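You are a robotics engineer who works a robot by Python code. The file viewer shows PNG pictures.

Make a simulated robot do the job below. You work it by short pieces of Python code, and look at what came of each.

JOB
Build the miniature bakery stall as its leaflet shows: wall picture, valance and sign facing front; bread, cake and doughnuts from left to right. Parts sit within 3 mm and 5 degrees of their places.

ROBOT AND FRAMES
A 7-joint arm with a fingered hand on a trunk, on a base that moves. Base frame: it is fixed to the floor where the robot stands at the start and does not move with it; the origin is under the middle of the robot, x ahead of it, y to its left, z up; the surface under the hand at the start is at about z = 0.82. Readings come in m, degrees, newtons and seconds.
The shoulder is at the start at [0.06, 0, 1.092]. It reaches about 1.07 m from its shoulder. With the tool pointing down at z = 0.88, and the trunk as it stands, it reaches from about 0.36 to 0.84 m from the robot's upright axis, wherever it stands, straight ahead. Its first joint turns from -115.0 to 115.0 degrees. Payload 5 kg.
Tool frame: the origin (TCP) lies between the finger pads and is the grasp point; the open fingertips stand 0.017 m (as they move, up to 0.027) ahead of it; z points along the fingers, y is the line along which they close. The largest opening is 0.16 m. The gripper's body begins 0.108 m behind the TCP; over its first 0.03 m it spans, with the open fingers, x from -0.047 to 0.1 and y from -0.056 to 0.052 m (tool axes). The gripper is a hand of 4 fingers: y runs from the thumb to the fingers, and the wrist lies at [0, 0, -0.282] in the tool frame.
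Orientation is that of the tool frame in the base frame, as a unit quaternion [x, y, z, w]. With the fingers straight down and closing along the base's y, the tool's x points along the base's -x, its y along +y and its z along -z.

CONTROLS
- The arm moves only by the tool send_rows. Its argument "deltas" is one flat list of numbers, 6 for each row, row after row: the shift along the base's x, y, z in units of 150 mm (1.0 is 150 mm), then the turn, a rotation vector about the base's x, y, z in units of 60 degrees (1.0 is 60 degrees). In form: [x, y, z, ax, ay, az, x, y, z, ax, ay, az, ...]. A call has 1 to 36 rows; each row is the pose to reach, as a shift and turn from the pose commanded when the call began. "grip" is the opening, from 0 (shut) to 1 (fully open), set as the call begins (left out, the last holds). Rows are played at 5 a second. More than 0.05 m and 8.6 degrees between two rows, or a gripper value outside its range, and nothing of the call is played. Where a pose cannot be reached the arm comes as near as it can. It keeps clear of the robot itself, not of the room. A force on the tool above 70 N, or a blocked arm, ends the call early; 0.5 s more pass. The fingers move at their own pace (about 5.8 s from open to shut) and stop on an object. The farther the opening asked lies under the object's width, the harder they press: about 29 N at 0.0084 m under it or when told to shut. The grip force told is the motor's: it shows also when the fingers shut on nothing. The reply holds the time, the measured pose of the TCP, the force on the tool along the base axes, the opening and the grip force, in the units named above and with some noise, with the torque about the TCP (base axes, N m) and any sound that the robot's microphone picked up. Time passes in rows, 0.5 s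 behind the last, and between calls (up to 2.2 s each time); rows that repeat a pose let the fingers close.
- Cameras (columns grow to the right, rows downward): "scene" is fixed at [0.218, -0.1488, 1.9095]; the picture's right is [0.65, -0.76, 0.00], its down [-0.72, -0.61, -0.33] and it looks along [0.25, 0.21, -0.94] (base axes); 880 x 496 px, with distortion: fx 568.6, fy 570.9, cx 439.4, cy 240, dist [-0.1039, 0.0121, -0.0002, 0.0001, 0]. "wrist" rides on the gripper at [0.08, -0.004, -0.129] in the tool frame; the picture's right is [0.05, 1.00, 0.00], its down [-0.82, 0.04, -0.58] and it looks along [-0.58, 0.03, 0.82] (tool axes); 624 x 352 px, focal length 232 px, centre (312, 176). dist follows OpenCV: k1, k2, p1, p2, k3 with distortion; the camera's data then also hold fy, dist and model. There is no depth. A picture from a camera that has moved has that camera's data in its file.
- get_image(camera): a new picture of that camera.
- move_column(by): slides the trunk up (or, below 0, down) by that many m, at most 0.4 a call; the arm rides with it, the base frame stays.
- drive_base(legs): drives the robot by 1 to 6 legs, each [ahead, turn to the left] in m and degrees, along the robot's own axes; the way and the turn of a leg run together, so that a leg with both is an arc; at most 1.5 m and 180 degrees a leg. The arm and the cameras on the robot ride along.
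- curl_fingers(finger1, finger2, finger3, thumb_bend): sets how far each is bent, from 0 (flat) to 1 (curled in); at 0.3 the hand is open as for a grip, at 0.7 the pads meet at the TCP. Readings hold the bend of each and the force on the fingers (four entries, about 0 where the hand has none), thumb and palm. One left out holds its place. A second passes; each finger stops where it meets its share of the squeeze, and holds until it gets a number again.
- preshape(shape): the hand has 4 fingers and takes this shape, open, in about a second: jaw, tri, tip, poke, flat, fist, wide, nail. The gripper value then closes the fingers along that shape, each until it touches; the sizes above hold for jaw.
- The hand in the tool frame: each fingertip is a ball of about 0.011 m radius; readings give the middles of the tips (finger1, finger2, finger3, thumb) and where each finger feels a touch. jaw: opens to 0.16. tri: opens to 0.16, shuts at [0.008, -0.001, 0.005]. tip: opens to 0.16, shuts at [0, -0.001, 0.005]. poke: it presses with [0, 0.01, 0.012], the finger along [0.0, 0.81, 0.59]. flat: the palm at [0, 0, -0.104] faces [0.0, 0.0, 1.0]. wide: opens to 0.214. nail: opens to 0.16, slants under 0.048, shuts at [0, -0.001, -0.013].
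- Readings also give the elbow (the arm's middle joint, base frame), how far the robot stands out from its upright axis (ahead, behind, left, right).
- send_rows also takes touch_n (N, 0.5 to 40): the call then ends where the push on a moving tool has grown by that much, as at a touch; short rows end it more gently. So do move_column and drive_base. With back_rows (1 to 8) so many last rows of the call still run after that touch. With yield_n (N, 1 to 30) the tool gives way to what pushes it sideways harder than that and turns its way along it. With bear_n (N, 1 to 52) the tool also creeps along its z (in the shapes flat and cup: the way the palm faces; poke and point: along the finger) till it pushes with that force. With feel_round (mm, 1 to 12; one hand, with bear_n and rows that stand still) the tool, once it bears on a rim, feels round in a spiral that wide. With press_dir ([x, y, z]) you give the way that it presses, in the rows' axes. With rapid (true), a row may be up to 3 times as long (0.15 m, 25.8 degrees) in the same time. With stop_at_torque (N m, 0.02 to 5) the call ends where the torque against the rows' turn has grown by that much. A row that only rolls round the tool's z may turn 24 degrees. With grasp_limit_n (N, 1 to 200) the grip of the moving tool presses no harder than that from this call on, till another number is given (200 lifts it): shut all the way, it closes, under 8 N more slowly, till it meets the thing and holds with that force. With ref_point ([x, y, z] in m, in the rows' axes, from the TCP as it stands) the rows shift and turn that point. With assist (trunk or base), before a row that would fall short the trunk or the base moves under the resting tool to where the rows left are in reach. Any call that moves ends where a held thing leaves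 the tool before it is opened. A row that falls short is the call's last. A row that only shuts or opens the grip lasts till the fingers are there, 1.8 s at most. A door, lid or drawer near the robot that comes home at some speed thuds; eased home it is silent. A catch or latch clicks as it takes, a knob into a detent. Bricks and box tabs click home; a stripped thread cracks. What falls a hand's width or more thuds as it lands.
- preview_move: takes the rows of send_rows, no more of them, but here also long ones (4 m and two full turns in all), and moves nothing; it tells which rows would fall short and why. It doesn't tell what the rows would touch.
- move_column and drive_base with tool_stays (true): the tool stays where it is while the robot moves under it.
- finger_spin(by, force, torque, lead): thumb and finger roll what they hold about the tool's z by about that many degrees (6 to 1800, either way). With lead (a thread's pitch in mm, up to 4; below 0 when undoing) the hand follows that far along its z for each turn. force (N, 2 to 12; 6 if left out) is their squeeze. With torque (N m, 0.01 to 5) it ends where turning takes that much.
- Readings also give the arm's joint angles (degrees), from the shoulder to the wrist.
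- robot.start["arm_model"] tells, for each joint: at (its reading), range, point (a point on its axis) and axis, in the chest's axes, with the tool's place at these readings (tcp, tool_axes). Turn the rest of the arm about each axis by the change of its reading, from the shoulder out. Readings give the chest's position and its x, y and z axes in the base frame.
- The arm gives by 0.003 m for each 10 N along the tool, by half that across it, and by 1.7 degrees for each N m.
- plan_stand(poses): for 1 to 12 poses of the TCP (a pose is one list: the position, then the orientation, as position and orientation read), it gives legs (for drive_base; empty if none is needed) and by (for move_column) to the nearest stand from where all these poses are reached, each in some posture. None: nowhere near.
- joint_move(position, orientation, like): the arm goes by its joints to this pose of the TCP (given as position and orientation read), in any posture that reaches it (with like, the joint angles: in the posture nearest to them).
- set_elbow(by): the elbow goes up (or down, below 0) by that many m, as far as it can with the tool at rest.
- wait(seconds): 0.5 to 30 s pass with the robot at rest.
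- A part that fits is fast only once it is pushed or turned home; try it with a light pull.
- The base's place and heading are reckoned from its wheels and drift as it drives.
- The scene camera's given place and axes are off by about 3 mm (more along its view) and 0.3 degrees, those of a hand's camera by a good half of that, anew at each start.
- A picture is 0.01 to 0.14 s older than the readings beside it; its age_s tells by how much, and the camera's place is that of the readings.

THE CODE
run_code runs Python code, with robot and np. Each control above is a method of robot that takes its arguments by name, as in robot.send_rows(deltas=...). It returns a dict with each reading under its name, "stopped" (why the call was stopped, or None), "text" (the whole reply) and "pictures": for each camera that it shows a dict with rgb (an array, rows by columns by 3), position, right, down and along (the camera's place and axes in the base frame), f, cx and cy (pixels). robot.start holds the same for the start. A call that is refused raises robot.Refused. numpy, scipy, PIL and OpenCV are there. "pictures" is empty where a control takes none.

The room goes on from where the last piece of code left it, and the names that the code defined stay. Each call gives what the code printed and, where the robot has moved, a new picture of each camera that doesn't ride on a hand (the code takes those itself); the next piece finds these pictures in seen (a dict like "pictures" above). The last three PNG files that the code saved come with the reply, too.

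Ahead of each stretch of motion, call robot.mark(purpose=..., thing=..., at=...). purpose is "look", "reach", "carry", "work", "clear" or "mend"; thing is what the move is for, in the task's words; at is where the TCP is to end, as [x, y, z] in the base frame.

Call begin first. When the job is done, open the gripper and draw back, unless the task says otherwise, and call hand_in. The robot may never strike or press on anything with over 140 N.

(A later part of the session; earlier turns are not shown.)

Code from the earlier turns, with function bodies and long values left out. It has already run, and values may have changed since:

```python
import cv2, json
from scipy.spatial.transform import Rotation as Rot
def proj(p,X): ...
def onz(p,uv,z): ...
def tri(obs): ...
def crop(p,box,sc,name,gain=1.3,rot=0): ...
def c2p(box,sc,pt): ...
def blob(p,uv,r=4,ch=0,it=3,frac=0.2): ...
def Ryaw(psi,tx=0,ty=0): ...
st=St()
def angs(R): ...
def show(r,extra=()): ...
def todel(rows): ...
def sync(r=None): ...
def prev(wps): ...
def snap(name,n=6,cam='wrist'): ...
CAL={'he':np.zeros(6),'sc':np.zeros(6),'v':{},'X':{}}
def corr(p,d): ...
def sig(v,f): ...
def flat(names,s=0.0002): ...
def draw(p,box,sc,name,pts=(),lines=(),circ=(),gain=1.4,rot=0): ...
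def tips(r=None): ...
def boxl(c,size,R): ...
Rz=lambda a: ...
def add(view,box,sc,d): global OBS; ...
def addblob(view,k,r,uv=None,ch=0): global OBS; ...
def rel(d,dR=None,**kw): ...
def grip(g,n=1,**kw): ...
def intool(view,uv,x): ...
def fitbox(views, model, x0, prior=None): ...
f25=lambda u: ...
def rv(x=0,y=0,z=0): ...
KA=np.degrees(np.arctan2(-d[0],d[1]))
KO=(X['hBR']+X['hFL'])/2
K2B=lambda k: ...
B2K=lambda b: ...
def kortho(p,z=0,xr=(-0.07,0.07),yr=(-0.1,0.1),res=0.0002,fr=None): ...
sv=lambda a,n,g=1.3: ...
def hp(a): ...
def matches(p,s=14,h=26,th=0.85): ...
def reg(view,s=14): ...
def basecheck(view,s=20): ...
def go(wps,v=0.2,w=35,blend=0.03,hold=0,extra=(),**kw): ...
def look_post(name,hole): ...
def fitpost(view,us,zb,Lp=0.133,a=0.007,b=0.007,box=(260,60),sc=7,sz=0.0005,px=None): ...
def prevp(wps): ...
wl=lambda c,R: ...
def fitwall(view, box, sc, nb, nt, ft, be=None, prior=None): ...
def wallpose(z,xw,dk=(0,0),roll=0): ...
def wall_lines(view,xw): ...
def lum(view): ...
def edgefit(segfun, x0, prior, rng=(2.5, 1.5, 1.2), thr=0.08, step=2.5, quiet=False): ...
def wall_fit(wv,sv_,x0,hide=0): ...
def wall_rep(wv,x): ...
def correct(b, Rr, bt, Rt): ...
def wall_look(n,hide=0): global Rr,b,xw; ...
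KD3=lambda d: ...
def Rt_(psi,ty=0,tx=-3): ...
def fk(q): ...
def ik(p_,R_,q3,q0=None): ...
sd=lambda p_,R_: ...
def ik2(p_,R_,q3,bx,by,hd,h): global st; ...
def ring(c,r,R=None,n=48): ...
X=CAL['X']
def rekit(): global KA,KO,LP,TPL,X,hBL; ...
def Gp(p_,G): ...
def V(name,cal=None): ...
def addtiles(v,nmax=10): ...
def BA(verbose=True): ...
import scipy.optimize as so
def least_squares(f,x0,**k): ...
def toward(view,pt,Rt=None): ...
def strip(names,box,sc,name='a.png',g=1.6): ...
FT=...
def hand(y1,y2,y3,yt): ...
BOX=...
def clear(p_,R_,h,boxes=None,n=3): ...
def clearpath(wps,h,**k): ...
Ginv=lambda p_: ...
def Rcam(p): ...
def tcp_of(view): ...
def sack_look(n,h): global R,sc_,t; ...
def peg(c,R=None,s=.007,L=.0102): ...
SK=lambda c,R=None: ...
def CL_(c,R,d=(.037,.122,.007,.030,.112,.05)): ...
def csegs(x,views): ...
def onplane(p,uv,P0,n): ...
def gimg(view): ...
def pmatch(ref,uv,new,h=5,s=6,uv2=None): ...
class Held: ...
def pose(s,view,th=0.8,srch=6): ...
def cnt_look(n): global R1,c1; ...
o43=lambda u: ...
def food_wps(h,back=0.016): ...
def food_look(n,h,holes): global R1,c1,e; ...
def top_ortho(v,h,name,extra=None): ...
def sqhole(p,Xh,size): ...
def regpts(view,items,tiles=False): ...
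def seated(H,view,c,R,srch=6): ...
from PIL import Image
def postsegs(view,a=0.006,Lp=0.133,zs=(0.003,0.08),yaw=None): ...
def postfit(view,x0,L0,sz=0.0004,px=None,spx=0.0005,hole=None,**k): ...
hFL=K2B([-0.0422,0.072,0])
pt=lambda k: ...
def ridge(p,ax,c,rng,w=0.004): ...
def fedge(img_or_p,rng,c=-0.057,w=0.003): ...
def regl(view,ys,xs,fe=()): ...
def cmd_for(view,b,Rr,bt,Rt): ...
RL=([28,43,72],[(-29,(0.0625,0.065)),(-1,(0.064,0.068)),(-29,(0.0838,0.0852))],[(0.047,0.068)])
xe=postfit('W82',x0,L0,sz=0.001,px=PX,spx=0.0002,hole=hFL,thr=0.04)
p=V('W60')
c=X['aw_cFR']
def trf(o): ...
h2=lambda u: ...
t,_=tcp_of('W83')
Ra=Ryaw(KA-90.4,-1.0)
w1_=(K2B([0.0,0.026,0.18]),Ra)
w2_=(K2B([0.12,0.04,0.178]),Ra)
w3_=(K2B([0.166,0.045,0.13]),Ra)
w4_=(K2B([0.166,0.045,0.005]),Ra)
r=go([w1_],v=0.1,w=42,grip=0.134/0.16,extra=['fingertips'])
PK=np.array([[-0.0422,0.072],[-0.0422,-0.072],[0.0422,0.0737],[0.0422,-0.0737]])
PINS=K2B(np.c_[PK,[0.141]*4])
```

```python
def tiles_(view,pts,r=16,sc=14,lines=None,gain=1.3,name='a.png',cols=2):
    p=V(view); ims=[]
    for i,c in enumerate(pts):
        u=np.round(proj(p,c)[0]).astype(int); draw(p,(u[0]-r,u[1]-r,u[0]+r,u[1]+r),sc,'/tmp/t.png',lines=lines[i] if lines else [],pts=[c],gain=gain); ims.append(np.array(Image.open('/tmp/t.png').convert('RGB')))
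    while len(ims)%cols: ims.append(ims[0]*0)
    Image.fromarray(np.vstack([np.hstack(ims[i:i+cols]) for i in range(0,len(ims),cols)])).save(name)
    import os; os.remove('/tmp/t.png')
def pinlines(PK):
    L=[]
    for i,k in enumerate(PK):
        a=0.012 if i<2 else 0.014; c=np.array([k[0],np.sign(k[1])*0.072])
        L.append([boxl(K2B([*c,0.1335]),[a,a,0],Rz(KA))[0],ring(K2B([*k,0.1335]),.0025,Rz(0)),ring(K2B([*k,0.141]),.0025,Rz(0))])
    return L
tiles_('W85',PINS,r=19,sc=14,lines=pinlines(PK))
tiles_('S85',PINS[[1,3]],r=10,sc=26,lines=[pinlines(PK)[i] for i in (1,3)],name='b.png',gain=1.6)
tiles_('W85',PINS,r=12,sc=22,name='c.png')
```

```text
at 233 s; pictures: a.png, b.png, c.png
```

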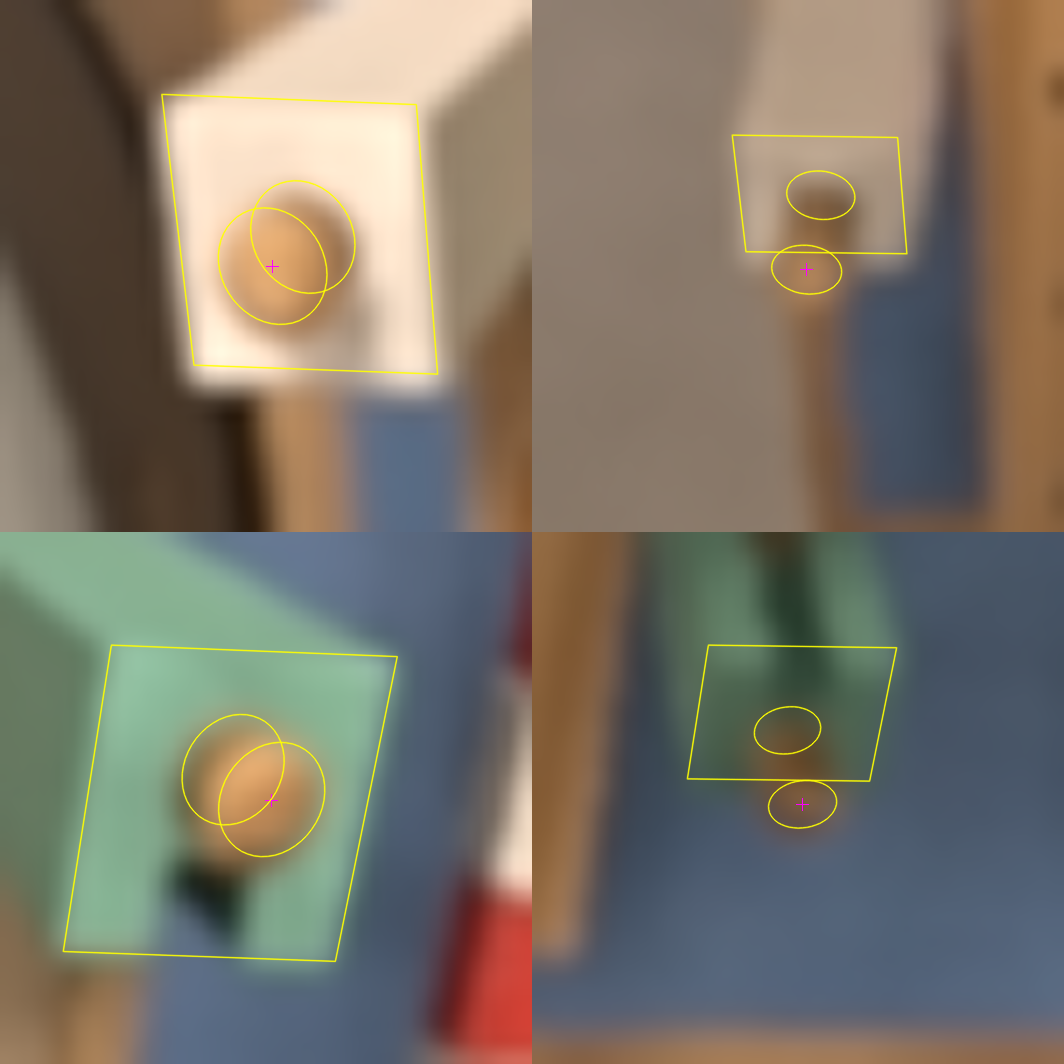

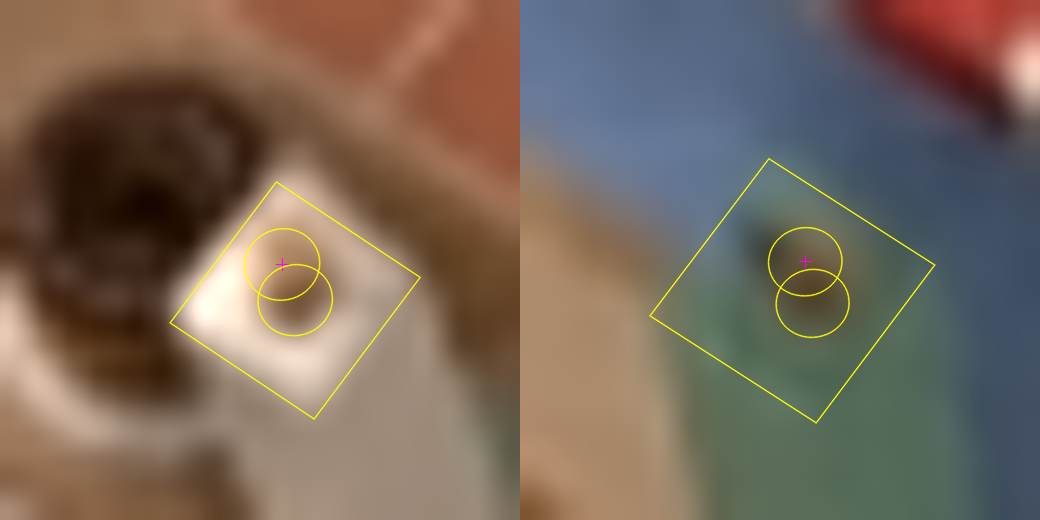

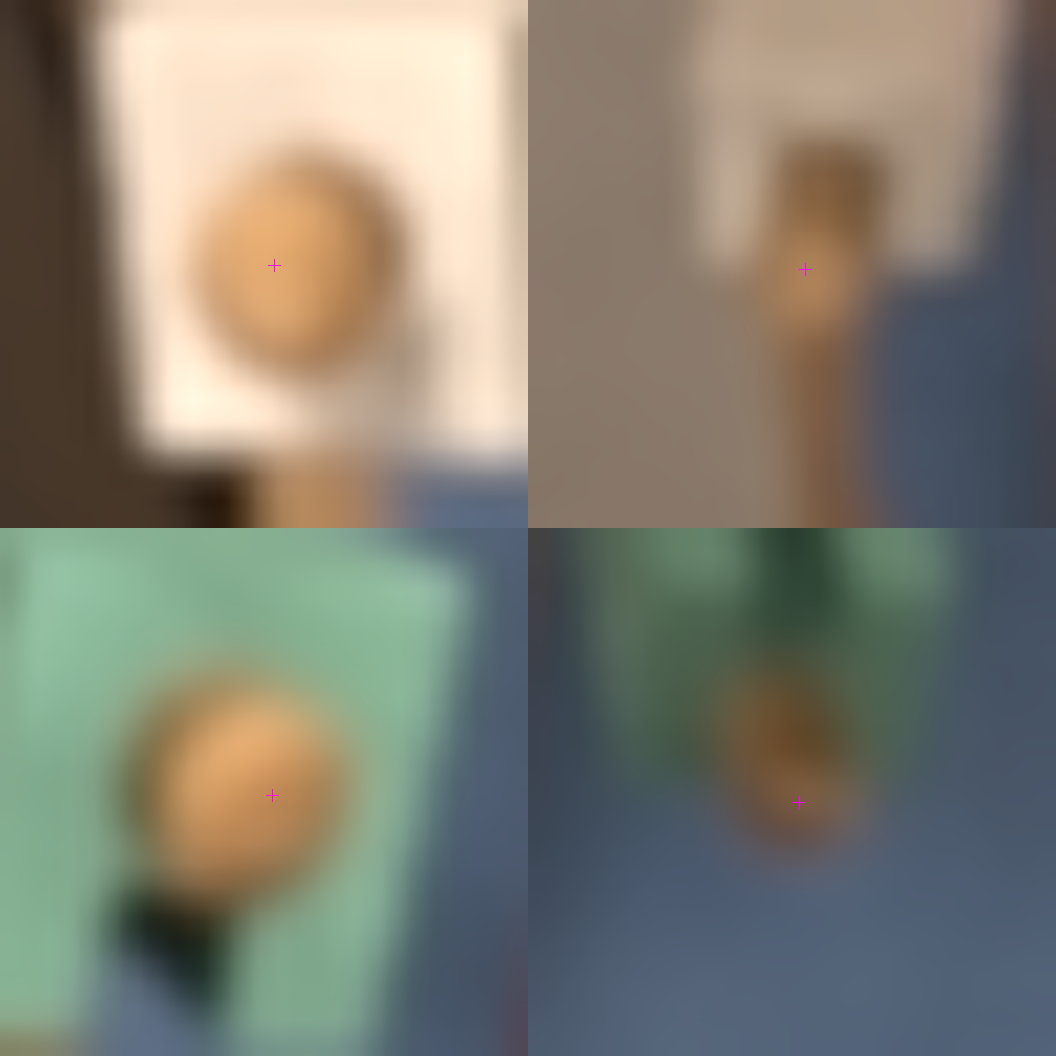

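```python
p=V('W85')
for k in ('dFL','dBL','dFR'):
    u=blob(p,proj(p,X['aw_'+k])[0],r=4); print(k,np.round(B2K(np.ravel(onz(p,u,0.8414)))*1e3,1),np.round(u-proj(p,X['aw_'+k])[0],1))
off=st.p-tcp_of('W85')[0]; print(off)
pg=K2B([0.1641,0.043,-0.0005])
wps=[(K2B([0.13,0.04,0.176])+off,Ra),(pg+off+KD3([0.002,0,0.135]),Ra),(pg+off+[0,0,0.05],Ra),(pg+off+[0,0,0.018],Ra)]
print(clearpath(wps,hand(.078,.078,.078,-.079)))
r=go(wps,v=[0.16,0.14,0.14,0.07],blend=0.02)
snap('W86',12); p=V('W86')
DOT=np.array([X['aw_'+k] for k in ('dFL','dFR','dBL','dBR')])
draw(p,(0,0,624,352),2,'a.png',pts=list(DOT)+[X['aw_'+k] for k in ('cFL','cFR','cBL','cBR')],gain=1.2)
```

```text
dFL [123.5  91.3  -3.1] [ 0. -0.]
dBL [208.1  92.3  -3.1] [ 0.6 -0. ]
dFR [122.4 -53.3  -3.1] [-0.2 -0. ]
[-0.0001  0.0027  0.0019]
[(10.8, ('wall', 'th')), (11.6, ('pBL', 'th')), (19.6, ('floor', 'th')), (35.3, ('pFL', 'th'))]
t 236.0 stop None pos [0.5699 0.2799 0.8623] ang [-84.41  -1.14   0.11] F [-0.5, 0.0, -0.1] T [-0.01, 0.01, 0.0] w 0.1338 ff 0.1
   q [-7.7, 52.6, 29.7, 67.6, -47.6, 76.8, 10.8] elbow [0.2578, 0.0648, 1.2705] fingerF [0.0, 0.0, 0.1, 0.1, 0.1, 0.1]
at 236 s; pictures: scene, a.png
```

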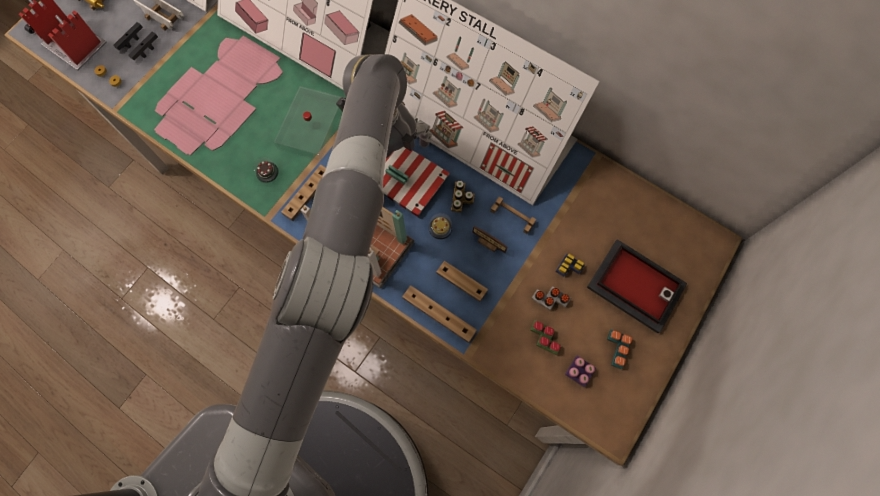

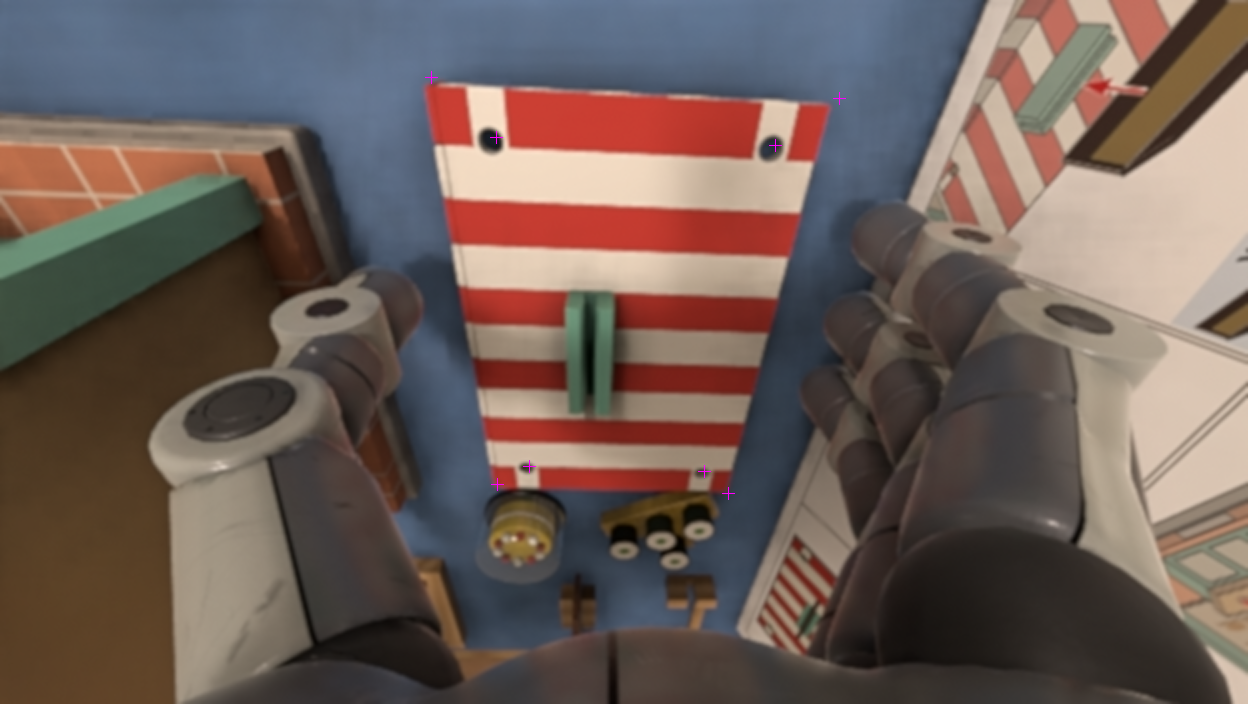

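```python
AH=np.array([[-0.0421,0.0722,0],[-0.0421,-0.0722,0],[0.0421,0.0735,0],[0.0421,-0.0735,0]])
def holec(p,fr,h,r0=0.0037):
    res=.0001; w=0.0058; c=np.array(h[:2],float)
    for it in range(3):
        a=np.clip(kortho(p,0,(c[0]-w,c[0]+w),(c[1]-w,c[1]+w),res,fr=fr),0,255)[...,0].astype(np.float32)
        th=np.linspace(0,2*np.pi,36,endpoint=False); rr=np.arange(0.002,0.0054,res); P=[]
        for t_ in th:
            I=cv2.remap(a,((w-rr*np.sin(t_))/res)[None].astype(np.float32),((w-rr*np.cos(t_))/res)[None].astype(np.float32),cv2.INTER_LINEAR)[0]
            g=np.gradient(cv2.GaussianBlur(I[None],(0,0),2)[0]); j=g.argmax()
            if 0<j<len(g)-1: P.append(c+rr[j]*np.array([np.cos(t_),np.sin(t_)]))
        P=np.array(P); s=so.least_squares(lambda x:(np.linalg.norm(P-x[:2],axis=1)-x[2])/.0002,np.r_[c,r0],loss='soft_l1',x_scale=1e-3); c=s.x[:2]
    return proj(p,fr(np.r_[c,0]))[0],s.x[2]
def awnfit(view,x0,ids=(0,1,2,3),sp=(.003,.003,.003,.004,.004,.02),useblob=True):
    p=V(view); FR=lambda x:(lambda k:x[:3]+(Rot.from_rotvec(x[3:])*Rz(KA)).apply(k)); x=np.array(x0); ids=list(ids)
    for it in range(3):
        if it==0 and useblob: uv=np.array([blob(p,proj(p,FR(x)(AH[i]))[0],r=9 if i in (0,2) else 5) for i in ids])
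        else: o=[holec(p,FR(x),AH[i]) for i in ids]; uv=np.array([a for a,_ in o])
        s=so.least_squares(lambda x:np.r_[((proj(p,FR(x)(AH[ids]))-uv)/.25).ravel(),(x-x0)/np.array(sp)],x,x_scale=1e-3); x=s.x
    print('awning kit mm',np.round(B2K(x[:3])*1e3,1),'rot',np.round(np.degrees(x[3:]),2),'res',np.round(s.fun[:-6]*.25,1),'r',np.round([b*1e3 for _,b in o],2))
    return x,FR(x)
xA,frA=awnfit('W86',np.r_[K2B([0.165,0.019,-0.003]),0,0,-0.008])
im=np.ascontiguousarray(np.clip(kortho(V('W86'),0,(-0.07,0.07),(-0.1,0.1),.0002,fr=frA)*1.3,0,255).astype(np.uint8))
for k in range(0,im.shape[0],50): im[k,::5]=(0,255,255)
for k in range(0,im.shape[1],50): im[::5,k]=(0,255,255)
Image.fromarray(im).save('a.png')
t,R=tcp_of('W86'); print(B2K(t),angs(R),st.p-t)
```

```text
awning kit mm [163.6  18.   -2.3] rot [-0.03 -0.03 -0.32] res [-0.  -0.  -0.   0.   0.   0.1  0.1 -0.1] r [3.46 3.21 3.57 3.34]
[0.1638 0.0414 0.0178] [-84.5159  -1.0956   0.099 ] [-0.      0.0044  0.0016]
at 236 s; pictures: a.png
```

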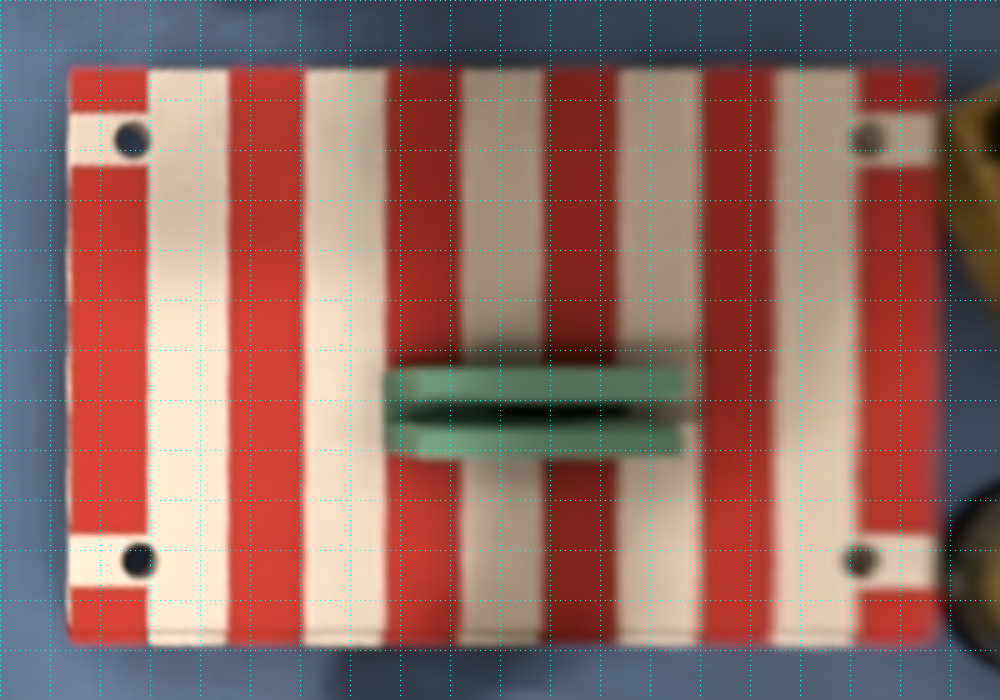

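```python
q=st.p+KD3([-0.0011,0.0003,-0.0175])
r=go([(q,st.R)],v=0.03,touch_n=3)
snap('W87',12); xA,frA=awnfit('W87',xA); t,R=tcp_of('W87'); print('tcp rel',np.round((B2K(t)-B2K(xA[:3]))*1e3,1))
dz=t[2]-xA[2]
if r['stopped'] is None and 0.0012<dz<0.0036:
    r=grip(0,1,grasp_limit_n=16); print([l for l in r['text'].split('\n') if l.startswith('touch')])
    snap('W88',12); xA,frA=awnfit('W88',xA,sp=(.003,.003,.003,.02,.02,.02)); t,R=tcp_of('W88'); print('tcp rel',np.round((B2K(t)-B2K(xA[:3]))*1e3,1))
    draw(V('W88'),(130,0,500,300),3.5 if 0 else 3,'a.png',pts=frA(AH),gain=1.3)
```

```text
t 237.3 stop None pos [0.57   0.2817 0.8449] ang [-84.41  -1.14   0.11] F [-0.5, 0.6, -0.3] T [-0.04, 0.01, -0.03] w 0.1338 ff 0.1
   q [-7.8, 53.6, 29.4, 68.3, -47.4, 74.7, 11.9] elbow [0.2615, 0.0635, 1.2623] fingerF [0.0, 0.0, 0.1, 0.0, 0.1, 0.0]
awning kit mm [164.4  18.8  -3. ] rot [ 0.01 -0.02 -0.29] res [ 0.  -0.  -0.1  0.  -0.   0.1  0.1 -0. ] r [3.57 3.22 3.68 3.26]
tcp rel [-1.  24.1  2.3]
t 239.4 stop None pos [0.57   0.2816 0.8451] ang [-84.41  -1.14   0.11] F [0.8, -0.9, -0.6] T [0.01, 0.03, 0.0] w 0.1061 ff 16.1
   q [-7.8, 53.6, 29.4, 68.3, -47.4, 74.7, 11.9] elbow [0.2615, 0.0635, 1.2623] fingerF [5.8, 5.3, 5.8, 0.1, 16.5, 0.0]
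   fingertips [[0.0303, 0.0624, 0.0061], [0.0, 0.0618, 0.0063], [-0.0303, 0.063, 0.0057], [-0.0002, -0.0699, 0.0043]]
['touch: [[0.0297, 0.0537, 0.005], [-0.0004, 0.0546, 0.0056], [-0.0308, 0.0547, 0.0055], [0.0004, -0.0606, 0.0035]]']
awning kit mm [161.9  19.   -2.9] rot [ 0.11 -0.29 -0.46] res [-0.  -0.2  0.1  0.1 -0.   0.2  0.1 -0.1] r [3.53 3.23 3.62 3.24]
tcp rel [ 1.6 23.9  2.3]
at 239 s; pictures: scene, a.png
```

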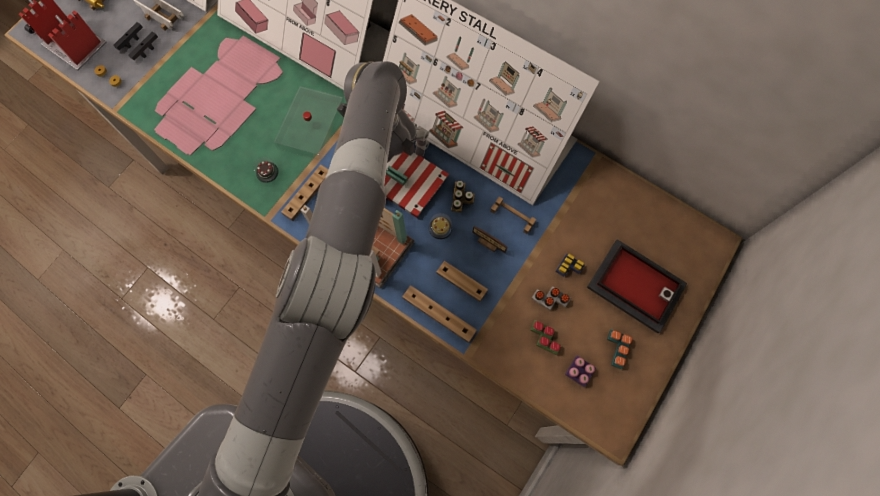

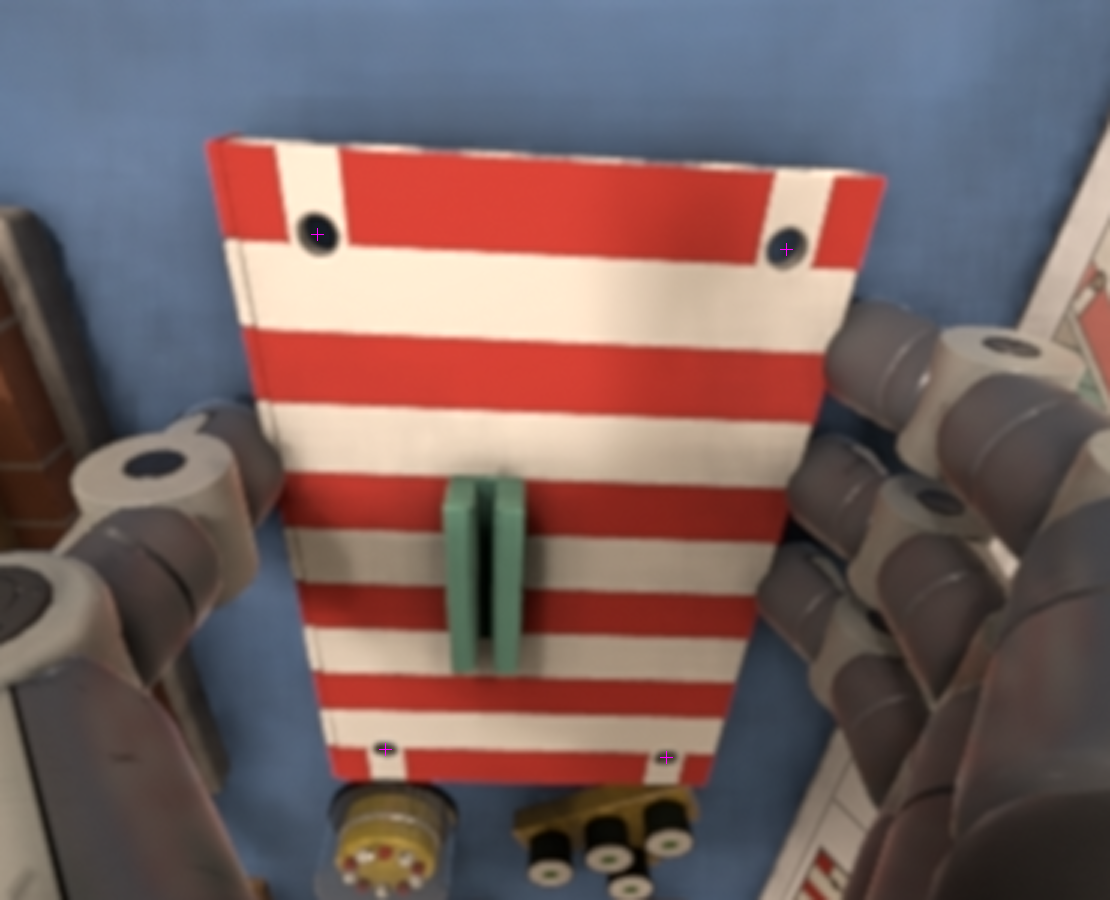

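```python
d=st.p-xA[:3]
robot.mark(purpose='carry',thing='awning',at=(K2B([0,0,0.14])+d).tolist())
r=go([(st.p+[0,0,0.008],st.R),(st.p+[0,0,0.04],st.R)],v=[0.025,0.07],extra=['touch'])
snap('W89',8); x0=xA.copy(); x0[2]+=0.04; xB,frB=awnfit('W89',x0,sp=(.003,.003,.003,.02,.02,.02)); t,R=tcp_of('W89'); rel_=(B2K(t)-B2K(xB[:3]))*1e3; print('tcp rel',np.round(rel_,1))
draw(V('W89'),(130,0,500,300),3,'a.png',pts=frB(AH),gain=1.3)
```

```text
t 240.9 stop None pos [0.5704 0.281  0.8839] ang [-84.41  -1.23   0.18] F [0.0, -0.3, 0.2] T [0.04, 0.01, 0.0] w 0.1055 ff 16.0
   q [-8.0, 50.9, 29.3, 66.8, -47.1, 79.1, 9.3] elbow [0.2521, 0.0641, 1.2811] fingerF [5.7, 5.2, 5.6, 0.0, 16.5, 0.0]
   touch [[0.0299, 0.054, 0.0064], [0.0002, 0.0537, 0.0058], [-0.0298, 0.0544, 0.0057], [0.0005, -0.0609, 0.0043]]
awning kit mm [161.2  19.5  38. ] rot [ 0.1  -0.41 -0.38] res [-0.  -0.1  0.   0.  -0.   0.1  0.1 -0. ] r [3.68 3.19 3.71 3.31]
tcp rel [ 2.  23.9  2.4]
at 241 s; pictures: scene, a.png
```

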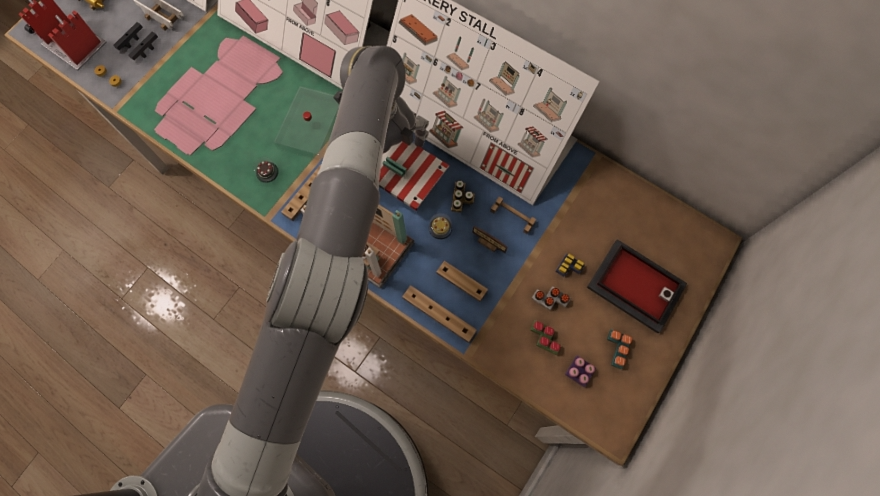

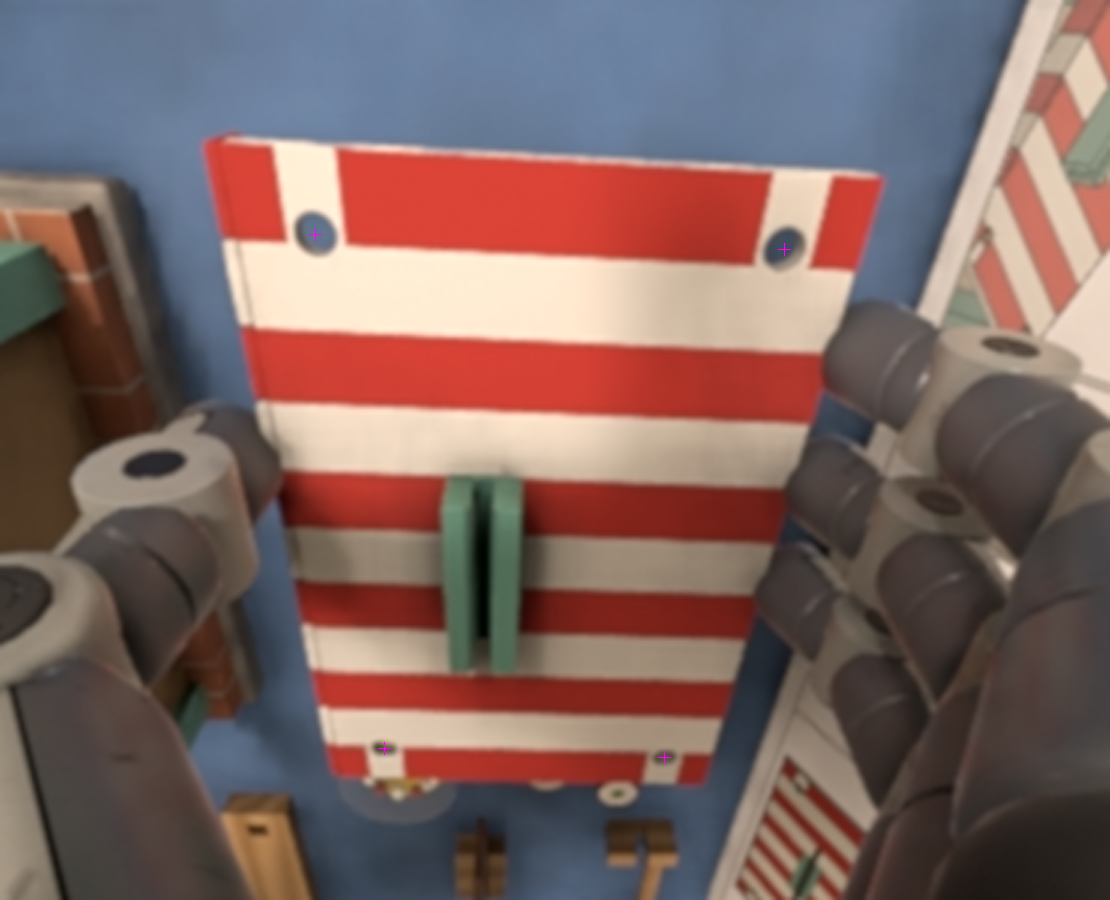

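```python
Rn=rv(0,0.3,0.4)*st.R
dd=KD3(rel_*1e-3)+np.array([-0.0001,0.0027,0.0012])
pa=lambda k:K2B(k)+dd
wps=[(pa([0.159,0.015,0.15]),st.R),(pa([0.125,0.008,0.182]),Rn),(pa([0.02,0,0.18]),Rn),(pa([0,-0.0004,0.168]),Rn),(pa([0,-0.0004,0.1535]),Rn)]
print(clearpath(wps,hand(.062,.062,.062,-.07)))
r=go(wps,v=[0.12,0.12,0.12,0.06,0.03],blend=0.015)
snap('W90',14); snap('S90',10,cam='scene')
xC,frC=awnfit('W90',np.r_[K2B([0,0,0.1535]),0,0,0],sp=(.003,.003,.003,.02,.02,.02))
draw(V('W90'),(130,0,500,300),3,'a.png',pts=frC(AH),gain=1.3)
```

```text
[(7.4, ('pBL', 'f1')), (14.3, ('wall', 'th')), (14.6, ('pBL', 'th')), (22.3, ('wall', 'f3'))]
t 244.5 stop None pos [0.4115 0.2454 1.0011] ang [-83.92  -0.71  -0.28] F [-0.4, -0.4, -1.1] T [0.01, 0.03, 0.03] w 0.1054 ff 15.7
   q [1.5, 21.8, 36.2, 97.5, -36.1, 76.5, 11.4] elbow [0.1103, 0.0192, 1.4085] fingerF [5.7, 5.2, 5.6, 0.0, 16.4, 0.1]
awning kit mm [  0.7  -0.7 154.6] rot [-0.31 -0.06  0.04] res [-0.  -0.1  0.   0.  -0.   0.1  0.  -0. ] r [3.62 3.19 3.68 3.27]
at 245 s; pictures: scene, a.png
```

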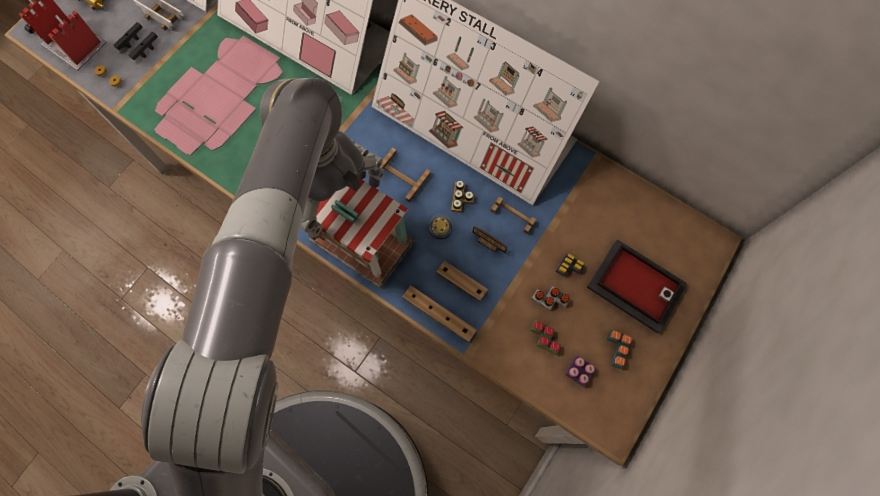

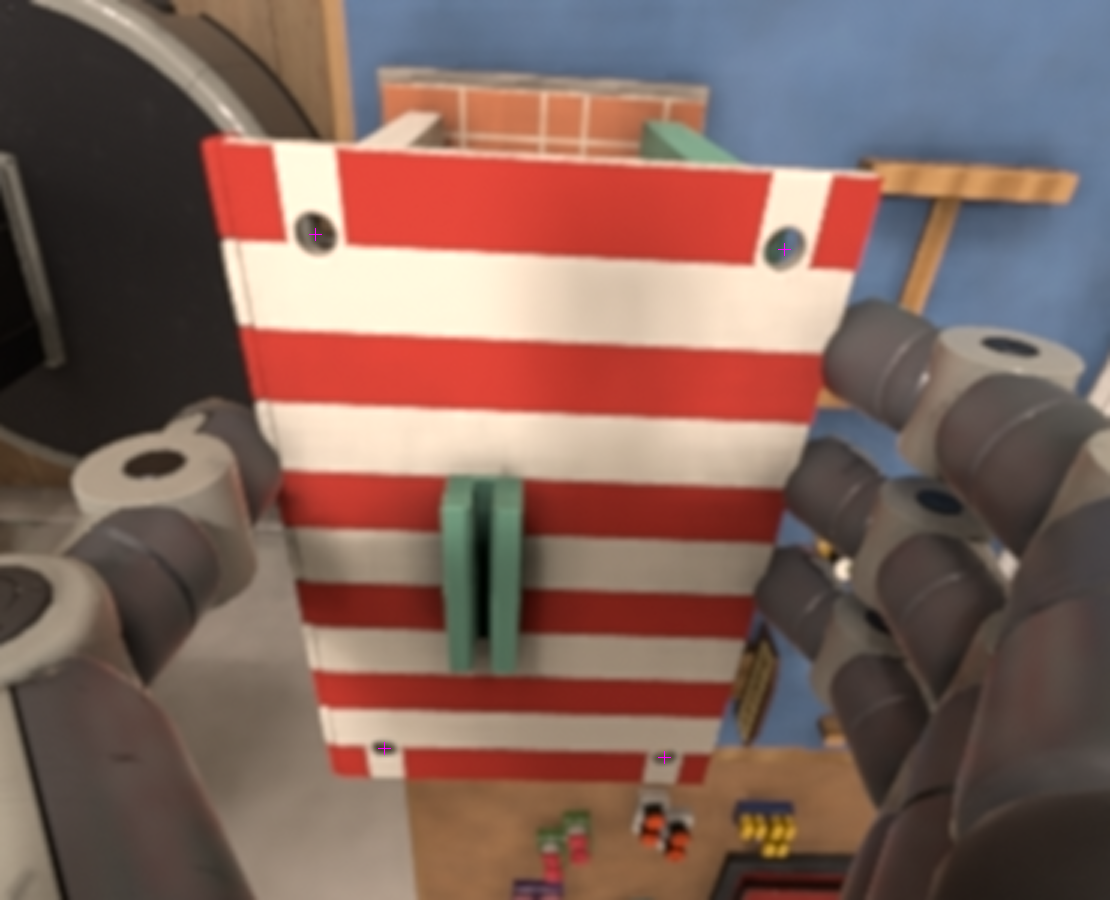

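```python
def relreg(view,ref,items):
    CAL['v'].pop(view,None); p=V(view); pr=V(ref); X3=[]; uv=[]; lg=[]
    for k,hx,hy,res in items:
        s=int(0.004/res) if res<0.0004 else 12
        T=kortho(pr,k[2],(k[0]-hx,k[0]+hx),(k[1]-hy,k[1]+hy),res).astype(np.float32); S=kortho(p,k[2],(k[0]-hx-s*res,k[0]+hx+s*res),(k[1]-hy-s*res,k[1]+hy+s*res),res).astype(np.float32)
        c=cv2.matchTemplate(S,T,cv2.TM_CCOEFF_NORMED); _,m,_,(i,j)=cv2.minMaxLoc(c)
        if m>0.8 and 0<i<c.shape[1]-1 and 0<j<c.shape[0]-1:
            di=i-s+.5*(c[j,i-1]-c[j,i+1])/(c[j,i-1]-2*m+c[j,i+1]); dj=j-s+.5*(c[j-1,i]-c[j+1,i])/(c[j-1,i]-2*m+c[j+1,i])
            X3.append(K2B(k)); uv.append(proj(p,K2B(np.array(k)-[dj*res,di*res,0]))[0]); lg.append((round(-dj*res*1e3,1),round(-di*res*1e3,1),round(m,2)))
        else: lg.append(None)
    X3=np.array(X3); uv=np.array(uv)
    f=lambda x:np.r_[((proj(V(view,{'he':CAL['he'],'v':{view:x}}),X3)-uv)/0.15).ravel(),x/np.r_[[.0006]*3,[.002]*3]]
    s=so.least_squares(f,np.zeros(6),loss='soft_l1',x_scale=1e-3); CAL['v'][view]=s.x
    print('relreg',[None if l is None else tuple(map(float,np.round(l,2))) for l in lg],'corr',np.round(s.x*1e3,1),'res',np.round(s.fun[:-6]*.15,1))
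p=V('W85'); far=[B2K(np.ravel(onz(p,h2(u),0.835))) for u in ((641,548),(770,535),(708,540))]
IT=[((-0.029,0.082,0),.006,.006,.0002),((0.007,0.078,0),.013,.008,.0002),((0.05,0.086,0),.012,.005,.0002),((-0.055,0.086,0),.006,.005,.0002)]+[(tuple(k),.025,.025,.0006) for k in far]
relreg('W90','W85',IT)
xC,frC=awnfit('W90',xC,sp=(.003,.003,.003,.02,.02,.02))
p=V('S90'); tiles_('S90',frC(AH[[1,3]]),r=10,sc=26,lines=[[ring(frC(AH[i]),.0035,Rz(0))] for i in (1,3)],name='b.png',gain=1.5)
PK2=PK+[-0.0001,-0.0004]
tiles_('W90',frC(AH[[0,2]]),r=14,sc=19,lines=[[ring(K2B([*PK2[i],0.14]),.0026,Rz(0)),boxl(K2B([PK2[i][0],0.0716,0.135]),[.012+.001*i]*2+[0],Rz(KA))[0]] for i in (0,2)],name='a.png',gain=1.8)
```

```text
relreg [(-0.2, -0.8, 0.98), (-0.0, -0.9, 0.98), (0.1, -0.9, 0.92), (-0.1, -1.2, 0.95), (0.4, -5.6, 0.95), (1.9, -4.9, 0.95), (1.3, -4.5, 0.92)] corr [ 0.1 -0.1  0.5  3.8 -0.3  0.5] res [ 0.1  0.2  0.   0.  -0.  -0.  -0.  -0.3  0.1 -0.1 -0.  -0.1 -0.1  0.1]
awning kit mm [  0.7  -0.4 153.7] rot [-0.09 -0.05  0.01] res [-0.  -0.1  0.   0.  -0.   0.1  0.  -0. ] r [3.62 3.19 3.68 3.27]
at 245 s; pictures: b.png, a.png
```

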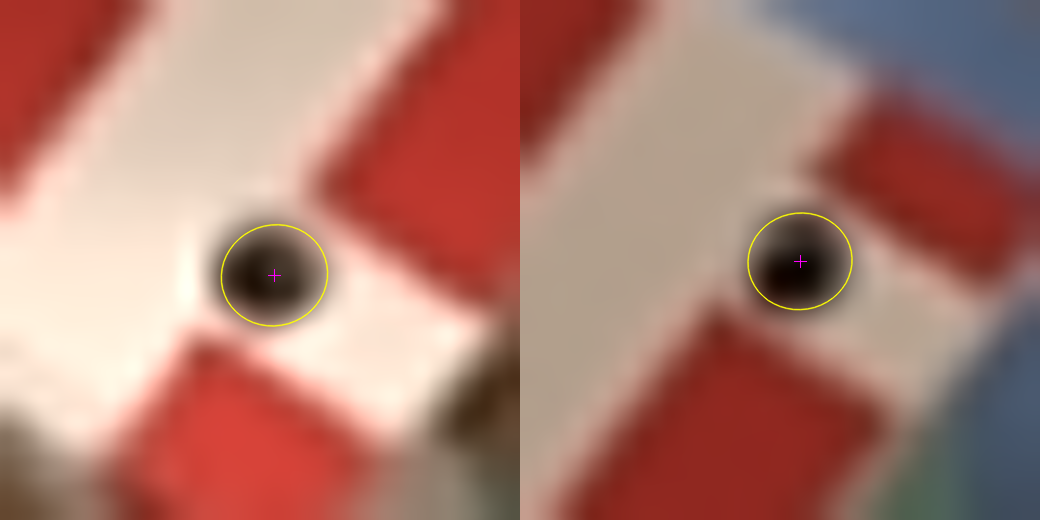

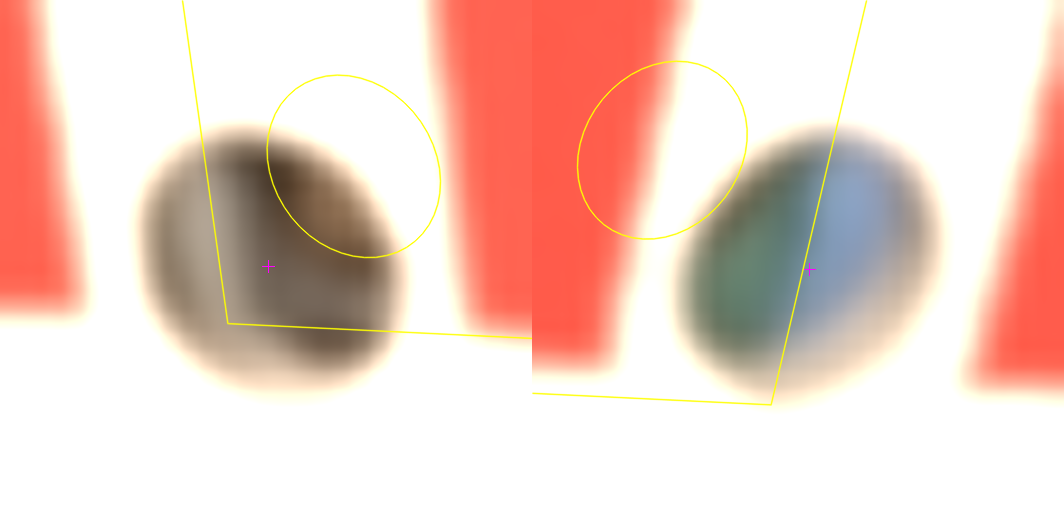

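```python
z0=st.p[2]; q=st.p+KD3([-0.0007,0,-0.004])
r=go([(q,st.R),(q-[0,0,0.012],st.R)],v=[0.011,0.011],touch_n=2.5,blend=0.001,extra=['touch'])
print('down',z0-st.p[2])
snap('W91',14); snap('S91',8,cam='scene'); relreg('W91','W85',IT)
x0=xC.copy(); x0[:3]+=tcp_of('W91')[0]-tcp_of('W90')[0]
xD,frD=awnfit('W91',x0,sp=(.003,.003,.003,.02,.02,.02),useblob=False)
tiles_('W91',frD(AH),r=12,sc=22,name='a.png',gain=1.2)
tiles_('S91',frD(AH[[1,3]]),r=10,sc=26,name='b.png',gain=1.5)
```

```text
t 246.8 stop stopped in row 8: the force on the tool changed by as much as was asked; the commanded pose now lies on the row's line, as far along as the tool got pos [0.41   0.2451 0.9882] ang [-83.92  -0.71  -0.28] F [1.2, -0.2, 1.4] T [0.05, -0.01, 0.01] w 0.1053 ff 16.0
   q [1.2, 22.5, 36.0, 98.7, -35.8, 74.3, 12.6] elbow [0.1157, 0.0194, 1.4115] fingerF [5.8, 5.2, 5.5, 0.0, 16.9, 0.1]
   touch [[0.0294, 0.0537, 0.0055], [-0.0001, 0.0538, 0.006], [-0.0305, 0.0538, 0.0063], [-0.0006, -0.0611, 0.0036]]
down 0.013407827262084338
relreg [(0.1, -0.3, 0.97), (0.2, -0.2, 0.96), (0.1, 0.0, 0.94), (-0.0, -0.2, 0.98), (-0.1, -0.6, 0.92), (0.7, -0.6, 0.93), (0.7, -0.6, 0.94)] corr [-0.1 -0.2  0.1  0.1 -0.4  0.5] res [-0.  -0.1 -0.1 -0.1  0.   0.2  0.1  0.   0.2  0.  -0.  -0.  -0.1  0. ]
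awning kit mm [ -0.   -0.4 139.8] rot [-0.15 -0.16  0.06] res [-0.  -0.2  0.   0.1 -0.1  0.2  0.2 -0.1] r [3.82 3.65 3.77 3.67]
at 247 s; pictures: scene, a.png, b.png
```

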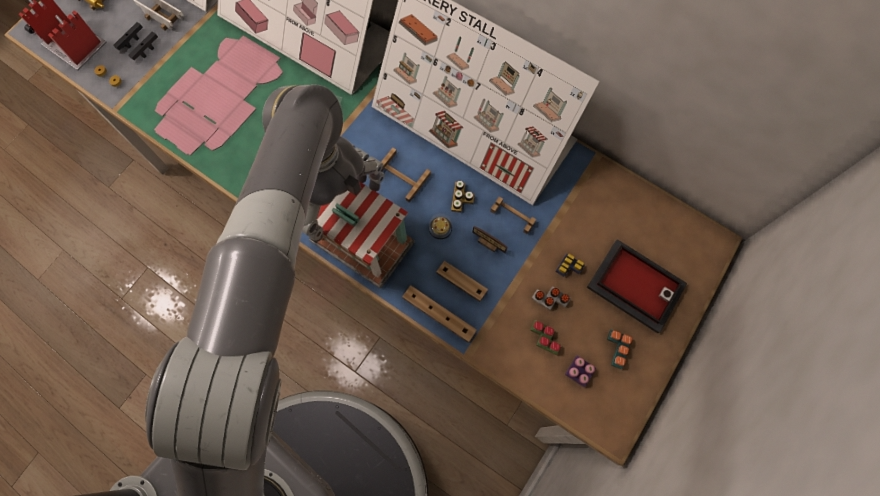

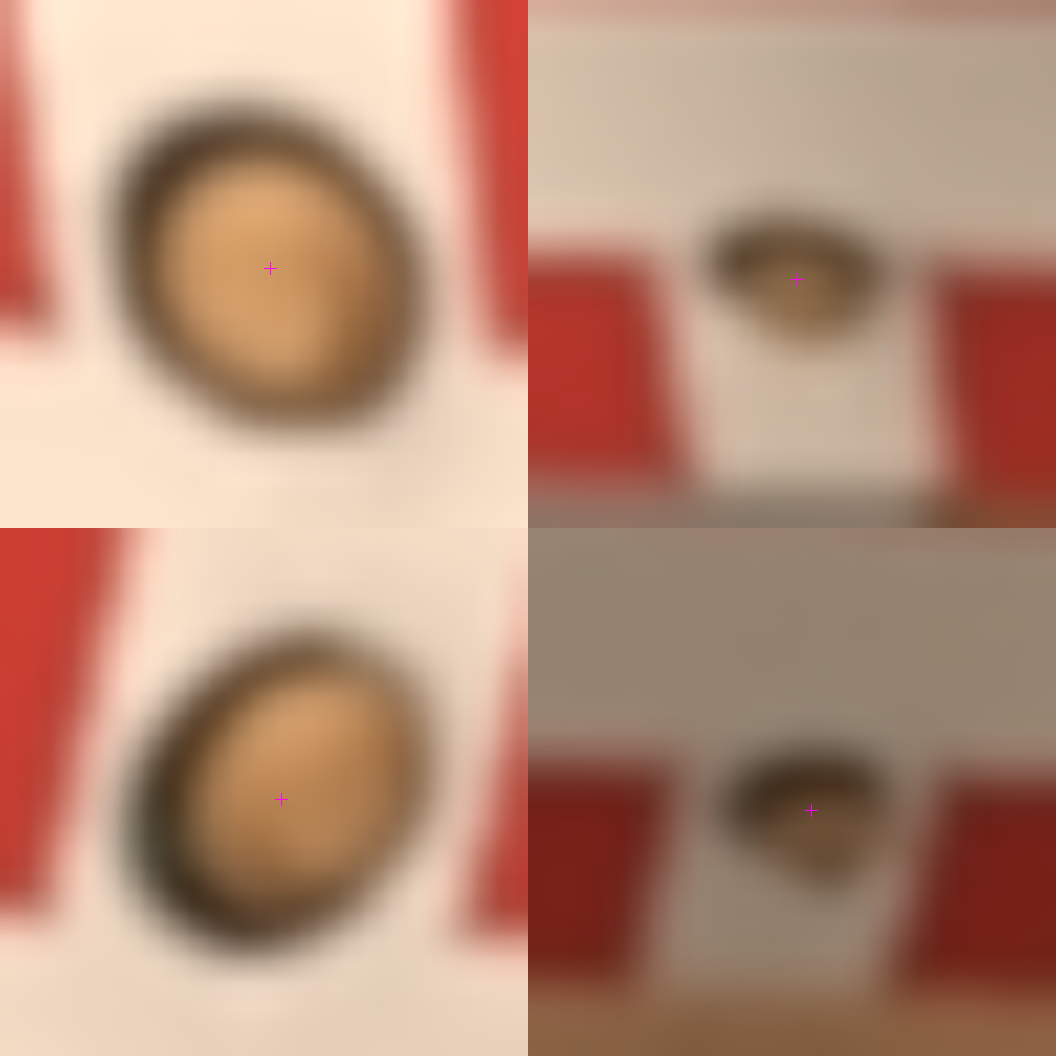

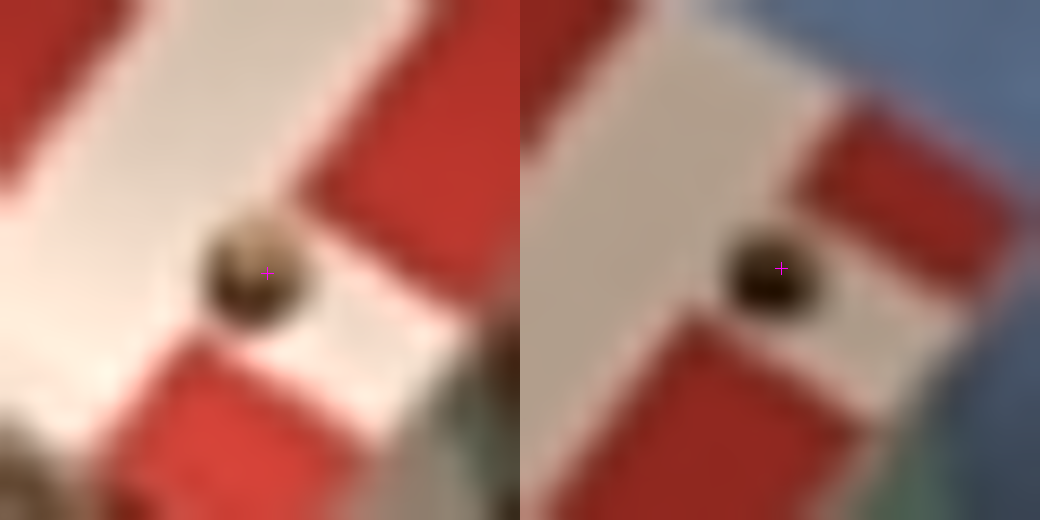

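```python
sc0=np.array([0.567,0.02,0.85])
def multi(views,c,r=30,sc=9,name='a.png',gain=1.6,lines=(),pts=(),cols=2):
    import os; ims=[]; bs={}
    for v in views:
        p=V(v); u=np.round(proj(p,c)[0]).astype(int); bs[v]=((int(u[0]-r),int(u[1]-r)),sc)
        draw(p,(u[0]-r,u[1]-r,u[0]+r,u[1]+r),sc,'/tmp/t.png',lines=list(lines),pts=list(pts),gain=gain); ims.append(np.array(Image.open('/tmp/t.png').convert('RGB')))
    while len(ims)%cols: ims.append(ims[0]*0)
    Image.fromarray(np.vstack([np.hstack(ims[i:i+cols]) for i in range(0,len(ims),cols)])).save(name); os.remove('/tmp/t.png'); return bs
SB={}
SB.update(multi(['W85','W89','W87','S91'],sc0,r=27,sc=10,name='a.png'))
SB.update(multi(['W45','W47','W44','W50'],sc0,r=54,sc=5,name='b.png'))
SB.update(multi(['W53','W66','W29','W51'],sc0,r=54,sc=5,name='c.png')); print(SB)
```

```text
Traceback (most recent call last):
  File "code148", line 10, in <module>
    SB.update(multi(['W85','W89','W87','S91'],sc0,r=27,sc=10,name='a.png'))
              ~~~~~^^^^^^^^^^^^^^^^^^^^^^^^^^^^^^^^^^^^^^^^^^^^^^^^^^^^^^^
  File "code148", line 8, in multi
    Image.fromarray(np.vstack([np.hstack(ims[i:i+cols]) for i in range(0,len(ims),cols)])).save(name); os.remove('/tmp/t.png'); return bs
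                               ~~~~~~~~~^^^^^^^^^^^^^^^
ValueError: all the input array dimensions except for the concatenation axis must match exactly, but along dimension 0, the array at index 0 has size 430 and the array at index 1 has size 540
at 247 s; pictures: t.png
```

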